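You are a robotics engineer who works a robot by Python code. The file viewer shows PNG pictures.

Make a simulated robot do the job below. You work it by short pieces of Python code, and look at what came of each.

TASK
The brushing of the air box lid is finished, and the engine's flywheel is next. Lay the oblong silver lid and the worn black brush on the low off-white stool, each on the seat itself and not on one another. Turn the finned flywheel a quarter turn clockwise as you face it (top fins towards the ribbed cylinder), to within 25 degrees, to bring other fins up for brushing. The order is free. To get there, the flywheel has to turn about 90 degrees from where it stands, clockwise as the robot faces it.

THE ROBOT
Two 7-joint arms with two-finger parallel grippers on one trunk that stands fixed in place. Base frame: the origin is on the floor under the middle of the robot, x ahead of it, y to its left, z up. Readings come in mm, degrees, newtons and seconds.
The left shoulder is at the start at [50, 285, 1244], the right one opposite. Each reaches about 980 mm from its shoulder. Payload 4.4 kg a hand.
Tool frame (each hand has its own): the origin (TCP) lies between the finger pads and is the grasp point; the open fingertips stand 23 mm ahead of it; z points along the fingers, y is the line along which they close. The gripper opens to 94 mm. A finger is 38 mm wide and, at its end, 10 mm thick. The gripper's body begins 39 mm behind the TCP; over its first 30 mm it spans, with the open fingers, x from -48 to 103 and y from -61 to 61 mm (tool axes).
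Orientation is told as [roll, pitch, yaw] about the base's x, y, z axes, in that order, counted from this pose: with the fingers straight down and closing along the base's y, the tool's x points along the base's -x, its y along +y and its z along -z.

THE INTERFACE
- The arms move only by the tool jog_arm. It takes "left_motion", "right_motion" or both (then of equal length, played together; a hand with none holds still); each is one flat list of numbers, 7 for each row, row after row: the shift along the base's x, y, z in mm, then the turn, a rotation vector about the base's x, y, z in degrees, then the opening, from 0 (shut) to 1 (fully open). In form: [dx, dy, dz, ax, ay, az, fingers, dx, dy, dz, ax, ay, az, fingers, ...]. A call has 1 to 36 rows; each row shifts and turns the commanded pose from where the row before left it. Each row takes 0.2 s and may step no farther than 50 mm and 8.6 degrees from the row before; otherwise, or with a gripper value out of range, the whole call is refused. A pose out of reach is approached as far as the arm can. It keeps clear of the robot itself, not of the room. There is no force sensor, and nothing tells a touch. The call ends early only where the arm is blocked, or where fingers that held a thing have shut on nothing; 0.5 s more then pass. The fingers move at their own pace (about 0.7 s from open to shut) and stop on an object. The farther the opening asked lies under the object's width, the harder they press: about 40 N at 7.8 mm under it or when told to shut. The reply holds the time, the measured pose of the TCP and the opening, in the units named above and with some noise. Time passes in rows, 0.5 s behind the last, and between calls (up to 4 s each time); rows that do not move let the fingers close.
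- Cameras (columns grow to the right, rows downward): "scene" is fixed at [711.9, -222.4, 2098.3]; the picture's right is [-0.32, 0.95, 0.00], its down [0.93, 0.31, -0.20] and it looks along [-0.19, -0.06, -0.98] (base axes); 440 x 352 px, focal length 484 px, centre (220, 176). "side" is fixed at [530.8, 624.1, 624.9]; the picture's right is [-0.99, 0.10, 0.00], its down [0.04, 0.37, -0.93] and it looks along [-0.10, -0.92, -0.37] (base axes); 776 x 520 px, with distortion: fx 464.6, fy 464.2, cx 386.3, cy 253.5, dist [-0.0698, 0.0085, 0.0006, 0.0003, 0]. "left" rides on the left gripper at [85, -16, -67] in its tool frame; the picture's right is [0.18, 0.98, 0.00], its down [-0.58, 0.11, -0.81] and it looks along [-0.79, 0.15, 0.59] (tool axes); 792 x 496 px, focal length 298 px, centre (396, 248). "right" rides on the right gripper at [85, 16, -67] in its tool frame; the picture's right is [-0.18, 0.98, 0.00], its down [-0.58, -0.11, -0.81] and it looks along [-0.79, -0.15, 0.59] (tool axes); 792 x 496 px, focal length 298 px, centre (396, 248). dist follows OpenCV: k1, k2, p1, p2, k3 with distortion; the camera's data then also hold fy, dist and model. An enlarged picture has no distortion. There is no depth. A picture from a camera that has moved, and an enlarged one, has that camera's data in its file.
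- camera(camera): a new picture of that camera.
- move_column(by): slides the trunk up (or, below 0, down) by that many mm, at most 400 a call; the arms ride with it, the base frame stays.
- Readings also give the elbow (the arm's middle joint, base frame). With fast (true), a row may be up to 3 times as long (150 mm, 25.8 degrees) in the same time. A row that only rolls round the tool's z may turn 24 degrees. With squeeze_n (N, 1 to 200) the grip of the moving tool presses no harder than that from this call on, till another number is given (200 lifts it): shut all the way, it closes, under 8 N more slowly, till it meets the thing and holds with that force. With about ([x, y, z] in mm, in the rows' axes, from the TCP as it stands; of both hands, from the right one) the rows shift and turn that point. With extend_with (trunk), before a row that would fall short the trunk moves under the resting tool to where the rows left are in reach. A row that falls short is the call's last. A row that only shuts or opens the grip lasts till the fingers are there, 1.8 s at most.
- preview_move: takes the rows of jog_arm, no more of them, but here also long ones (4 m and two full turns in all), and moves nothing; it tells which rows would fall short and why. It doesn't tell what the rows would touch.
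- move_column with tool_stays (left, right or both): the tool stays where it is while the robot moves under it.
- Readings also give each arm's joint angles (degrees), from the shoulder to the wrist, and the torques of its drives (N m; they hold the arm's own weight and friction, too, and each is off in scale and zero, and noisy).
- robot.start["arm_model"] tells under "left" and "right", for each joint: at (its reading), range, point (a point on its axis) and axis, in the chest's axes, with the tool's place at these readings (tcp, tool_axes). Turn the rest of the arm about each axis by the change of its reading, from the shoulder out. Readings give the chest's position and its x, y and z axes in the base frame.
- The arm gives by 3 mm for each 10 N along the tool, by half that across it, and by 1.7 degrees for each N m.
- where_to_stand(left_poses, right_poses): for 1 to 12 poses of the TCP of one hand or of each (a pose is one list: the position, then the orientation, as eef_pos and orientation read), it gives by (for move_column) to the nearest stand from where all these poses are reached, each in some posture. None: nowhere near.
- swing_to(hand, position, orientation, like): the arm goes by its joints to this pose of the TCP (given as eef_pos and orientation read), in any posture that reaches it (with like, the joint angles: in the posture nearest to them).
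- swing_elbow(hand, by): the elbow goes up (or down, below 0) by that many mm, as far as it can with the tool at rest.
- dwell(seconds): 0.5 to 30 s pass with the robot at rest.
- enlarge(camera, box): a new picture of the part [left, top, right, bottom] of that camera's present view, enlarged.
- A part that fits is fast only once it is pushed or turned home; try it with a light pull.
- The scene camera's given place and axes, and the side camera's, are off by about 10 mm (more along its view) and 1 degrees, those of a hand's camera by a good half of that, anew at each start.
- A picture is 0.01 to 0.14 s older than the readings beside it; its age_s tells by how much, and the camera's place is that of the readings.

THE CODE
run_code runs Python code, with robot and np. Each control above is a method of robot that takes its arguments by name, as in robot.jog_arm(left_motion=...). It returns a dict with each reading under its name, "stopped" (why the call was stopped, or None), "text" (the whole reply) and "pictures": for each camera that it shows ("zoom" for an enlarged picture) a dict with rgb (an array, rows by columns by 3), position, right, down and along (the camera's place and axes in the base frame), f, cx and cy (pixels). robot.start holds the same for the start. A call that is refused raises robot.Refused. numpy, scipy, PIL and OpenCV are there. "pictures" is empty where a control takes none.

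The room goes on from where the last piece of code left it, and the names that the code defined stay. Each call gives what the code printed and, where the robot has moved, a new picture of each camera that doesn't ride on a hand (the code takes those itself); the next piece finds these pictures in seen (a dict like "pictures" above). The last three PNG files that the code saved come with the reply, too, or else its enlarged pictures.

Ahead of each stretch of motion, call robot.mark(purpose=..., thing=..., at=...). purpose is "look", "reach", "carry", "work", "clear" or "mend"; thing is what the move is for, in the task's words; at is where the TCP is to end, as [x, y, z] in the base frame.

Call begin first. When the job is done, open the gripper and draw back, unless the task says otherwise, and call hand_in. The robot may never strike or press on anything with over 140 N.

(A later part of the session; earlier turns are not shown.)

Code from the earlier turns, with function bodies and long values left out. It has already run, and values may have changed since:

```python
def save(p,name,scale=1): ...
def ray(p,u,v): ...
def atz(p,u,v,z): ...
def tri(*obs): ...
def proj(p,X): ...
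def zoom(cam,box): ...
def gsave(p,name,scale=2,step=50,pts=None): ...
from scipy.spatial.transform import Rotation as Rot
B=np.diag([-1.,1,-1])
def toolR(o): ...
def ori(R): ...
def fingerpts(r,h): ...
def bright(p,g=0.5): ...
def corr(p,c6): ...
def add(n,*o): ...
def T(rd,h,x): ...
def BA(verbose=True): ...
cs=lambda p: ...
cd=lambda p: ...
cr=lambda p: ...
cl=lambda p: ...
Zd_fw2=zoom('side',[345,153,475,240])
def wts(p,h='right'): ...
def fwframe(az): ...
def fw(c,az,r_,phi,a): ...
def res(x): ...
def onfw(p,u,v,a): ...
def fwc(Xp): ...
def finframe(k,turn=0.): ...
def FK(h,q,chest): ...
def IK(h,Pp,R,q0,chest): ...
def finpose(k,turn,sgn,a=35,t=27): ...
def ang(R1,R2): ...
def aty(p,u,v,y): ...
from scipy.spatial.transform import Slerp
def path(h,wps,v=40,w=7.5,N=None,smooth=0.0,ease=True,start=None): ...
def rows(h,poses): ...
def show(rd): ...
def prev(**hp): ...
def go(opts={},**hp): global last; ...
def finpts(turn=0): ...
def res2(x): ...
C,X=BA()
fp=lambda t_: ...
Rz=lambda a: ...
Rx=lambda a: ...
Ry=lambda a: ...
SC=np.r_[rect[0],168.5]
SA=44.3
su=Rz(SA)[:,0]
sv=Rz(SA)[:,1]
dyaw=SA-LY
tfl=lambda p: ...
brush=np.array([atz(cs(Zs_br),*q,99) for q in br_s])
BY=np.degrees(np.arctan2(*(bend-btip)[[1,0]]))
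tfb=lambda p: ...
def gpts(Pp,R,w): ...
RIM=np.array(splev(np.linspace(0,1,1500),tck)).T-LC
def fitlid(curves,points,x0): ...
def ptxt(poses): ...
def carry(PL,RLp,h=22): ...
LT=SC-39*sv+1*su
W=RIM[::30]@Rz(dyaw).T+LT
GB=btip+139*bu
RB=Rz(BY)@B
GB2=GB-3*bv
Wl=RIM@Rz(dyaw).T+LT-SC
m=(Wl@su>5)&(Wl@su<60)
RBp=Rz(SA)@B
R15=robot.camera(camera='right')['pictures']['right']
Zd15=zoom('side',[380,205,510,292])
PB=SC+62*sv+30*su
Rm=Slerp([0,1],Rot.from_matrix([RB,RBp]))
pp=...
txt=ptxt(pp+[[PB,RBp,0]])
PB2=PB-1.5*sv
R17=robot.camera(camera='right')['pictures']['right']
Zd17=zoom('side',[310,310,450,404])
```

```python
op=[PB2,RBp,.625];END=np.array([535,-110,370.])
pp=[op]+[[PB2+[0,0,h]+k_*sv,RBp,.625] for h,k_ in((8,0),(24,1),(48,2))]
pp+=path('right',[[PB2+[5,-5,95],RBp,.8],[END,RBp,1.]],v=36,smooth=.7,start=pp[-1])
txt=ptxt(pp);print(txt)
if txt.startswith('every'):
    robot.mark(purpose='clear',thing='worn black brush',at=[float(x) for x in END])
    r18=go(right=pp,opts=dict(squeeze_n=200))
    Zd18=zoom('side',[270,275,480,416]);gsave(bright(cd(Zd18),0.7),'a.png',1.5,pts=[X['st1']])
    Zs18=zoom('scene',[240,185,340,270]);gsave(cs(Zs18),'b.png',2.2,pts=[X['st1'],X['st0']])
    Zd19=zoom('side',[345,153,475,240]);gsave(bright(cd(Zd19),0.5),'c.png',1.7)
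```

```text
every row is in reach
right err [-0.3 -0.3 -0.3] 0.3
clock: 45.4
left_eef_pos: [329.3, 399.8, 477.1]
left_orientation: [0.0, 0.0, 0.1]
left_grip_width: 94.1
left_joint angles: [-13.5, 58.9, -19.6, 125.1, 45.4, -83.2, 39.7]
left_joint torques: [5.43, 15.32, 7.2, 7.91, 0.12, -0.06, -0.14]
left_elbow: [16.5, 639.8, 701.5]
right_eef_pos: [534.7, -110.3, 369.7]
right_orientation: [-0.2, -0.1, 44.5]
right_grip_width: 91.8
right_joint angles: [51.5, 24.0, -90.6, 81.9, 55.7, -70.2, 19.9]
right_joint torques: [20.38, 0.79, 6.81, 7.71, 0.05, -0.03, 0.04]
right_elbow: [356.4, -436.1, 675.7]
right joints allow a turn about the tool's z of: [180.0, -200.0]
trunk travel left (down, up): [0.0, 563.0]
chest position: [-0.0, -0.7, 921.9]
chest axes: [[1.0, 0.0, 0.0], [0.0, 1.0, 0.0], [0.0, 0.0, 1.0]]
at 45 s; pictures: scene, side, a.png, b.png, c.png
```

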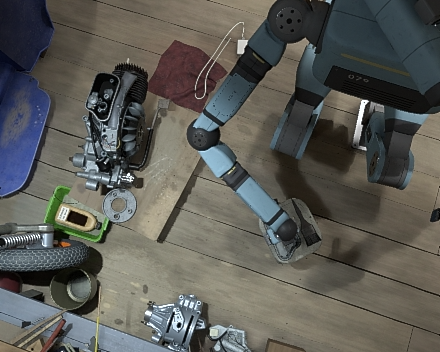

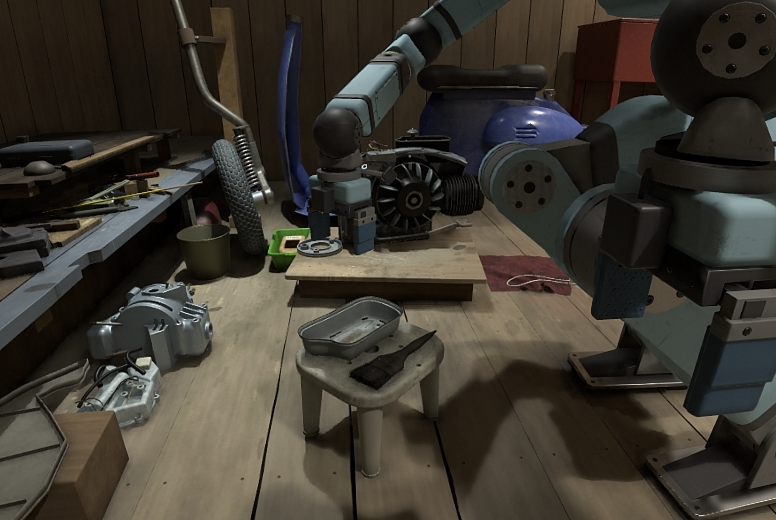

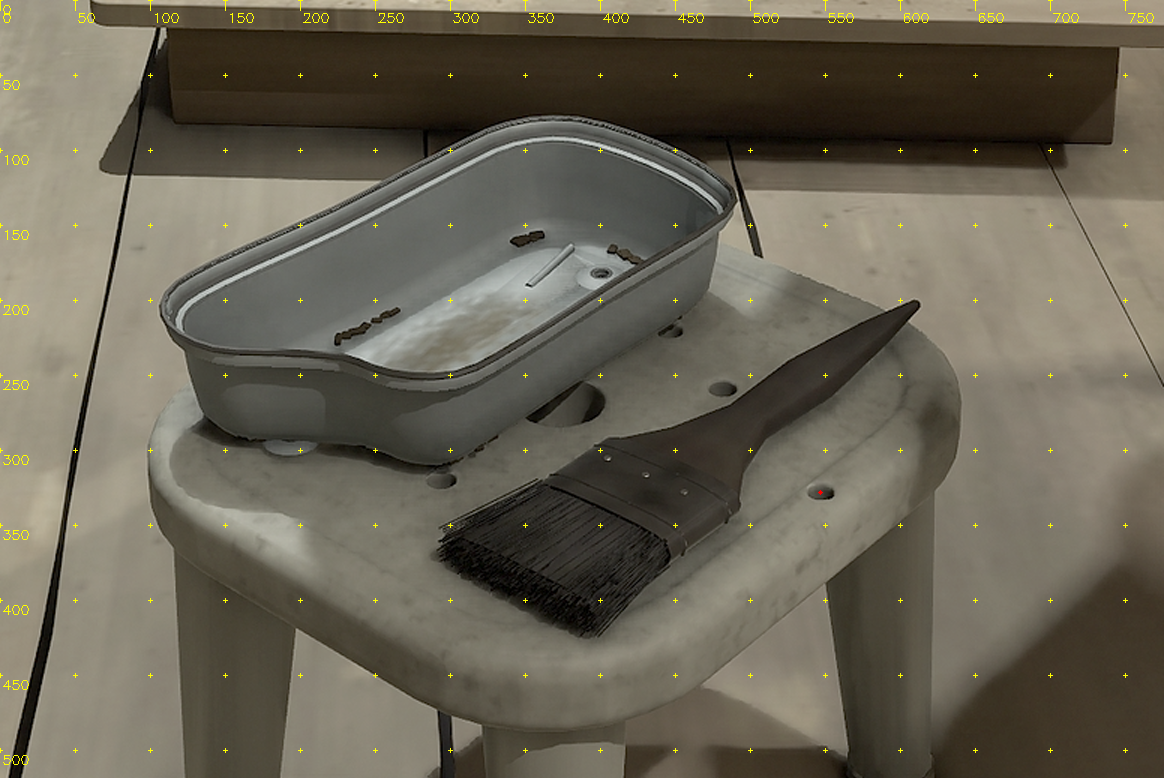

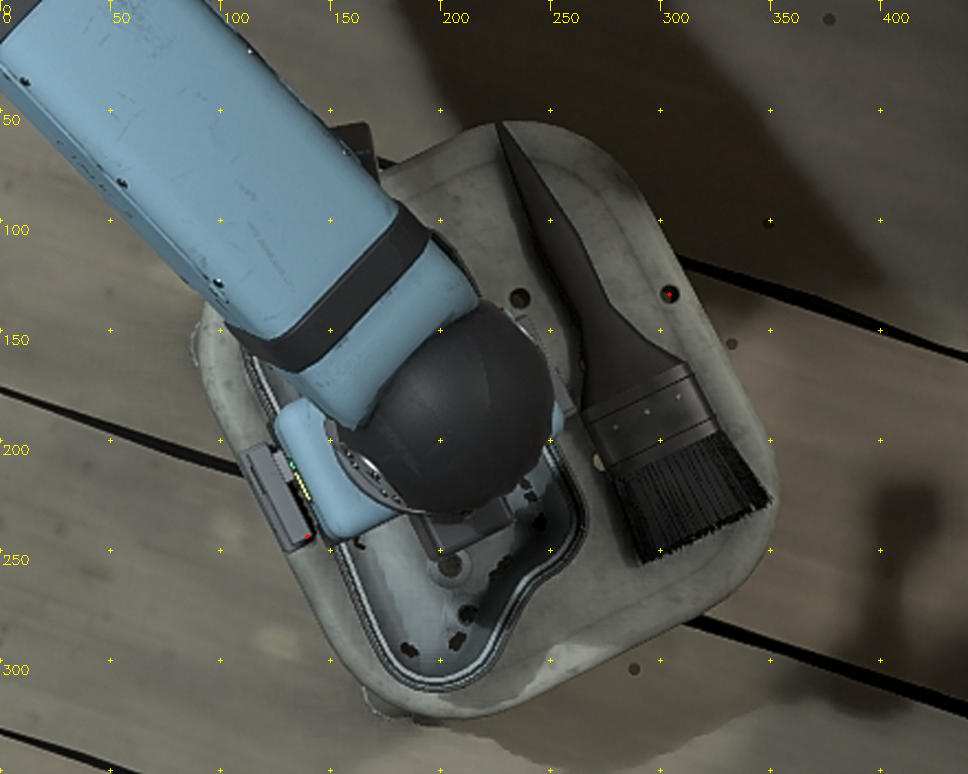

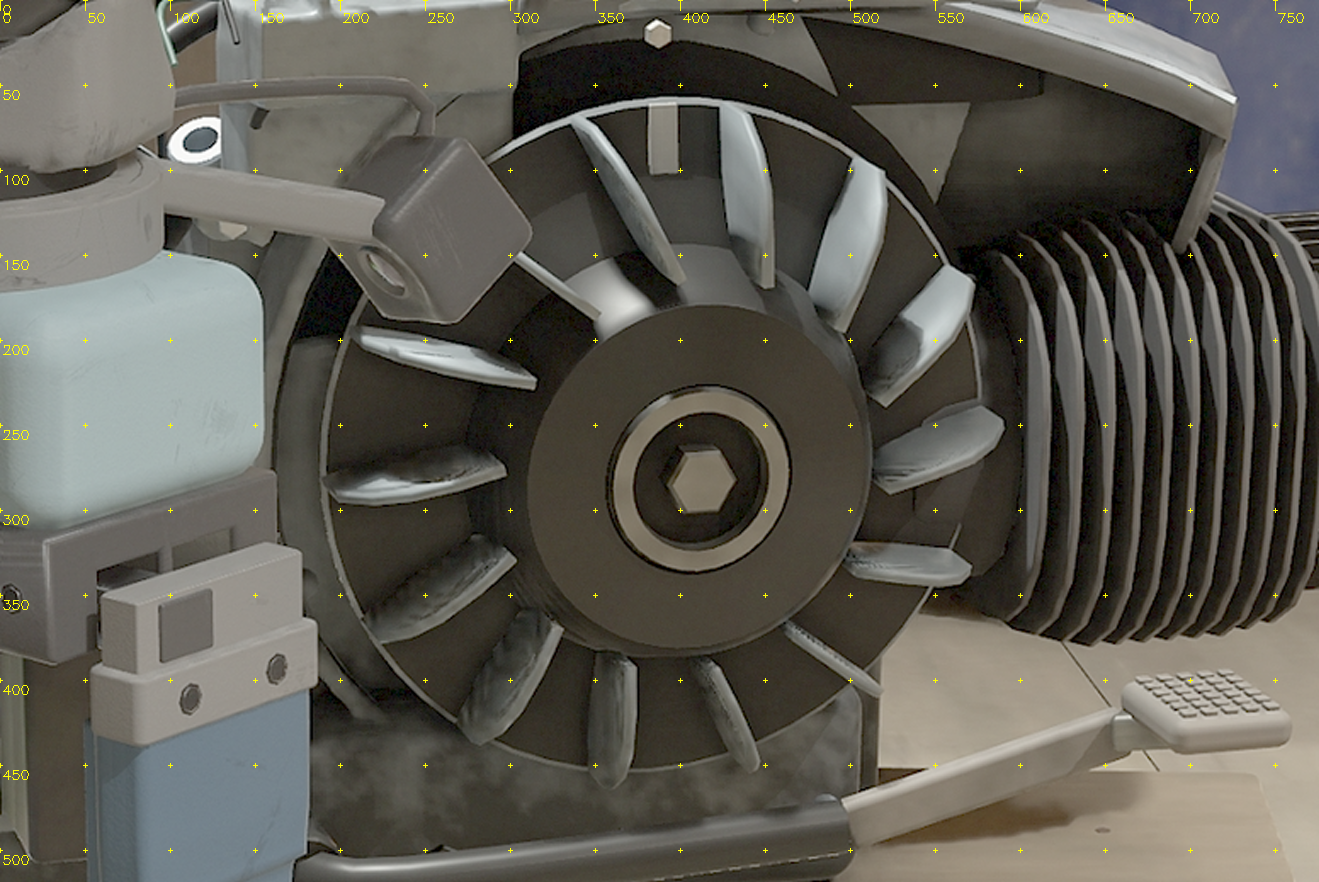

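```python
a=onfw(cd(Zd_fw2),211.5,274.5,1.5);b=onfw(cd(Zd19),390,81,1.5);print(a,b,'turned',b[1]-a[1])
```

```text
[ 96.6 -89.9] [96.9 -0.1] turned 89.80000000000001
at 45 s; pictures: none, as the robot has not moved
```

Request:
hand_in()

```text
Handed in.
```

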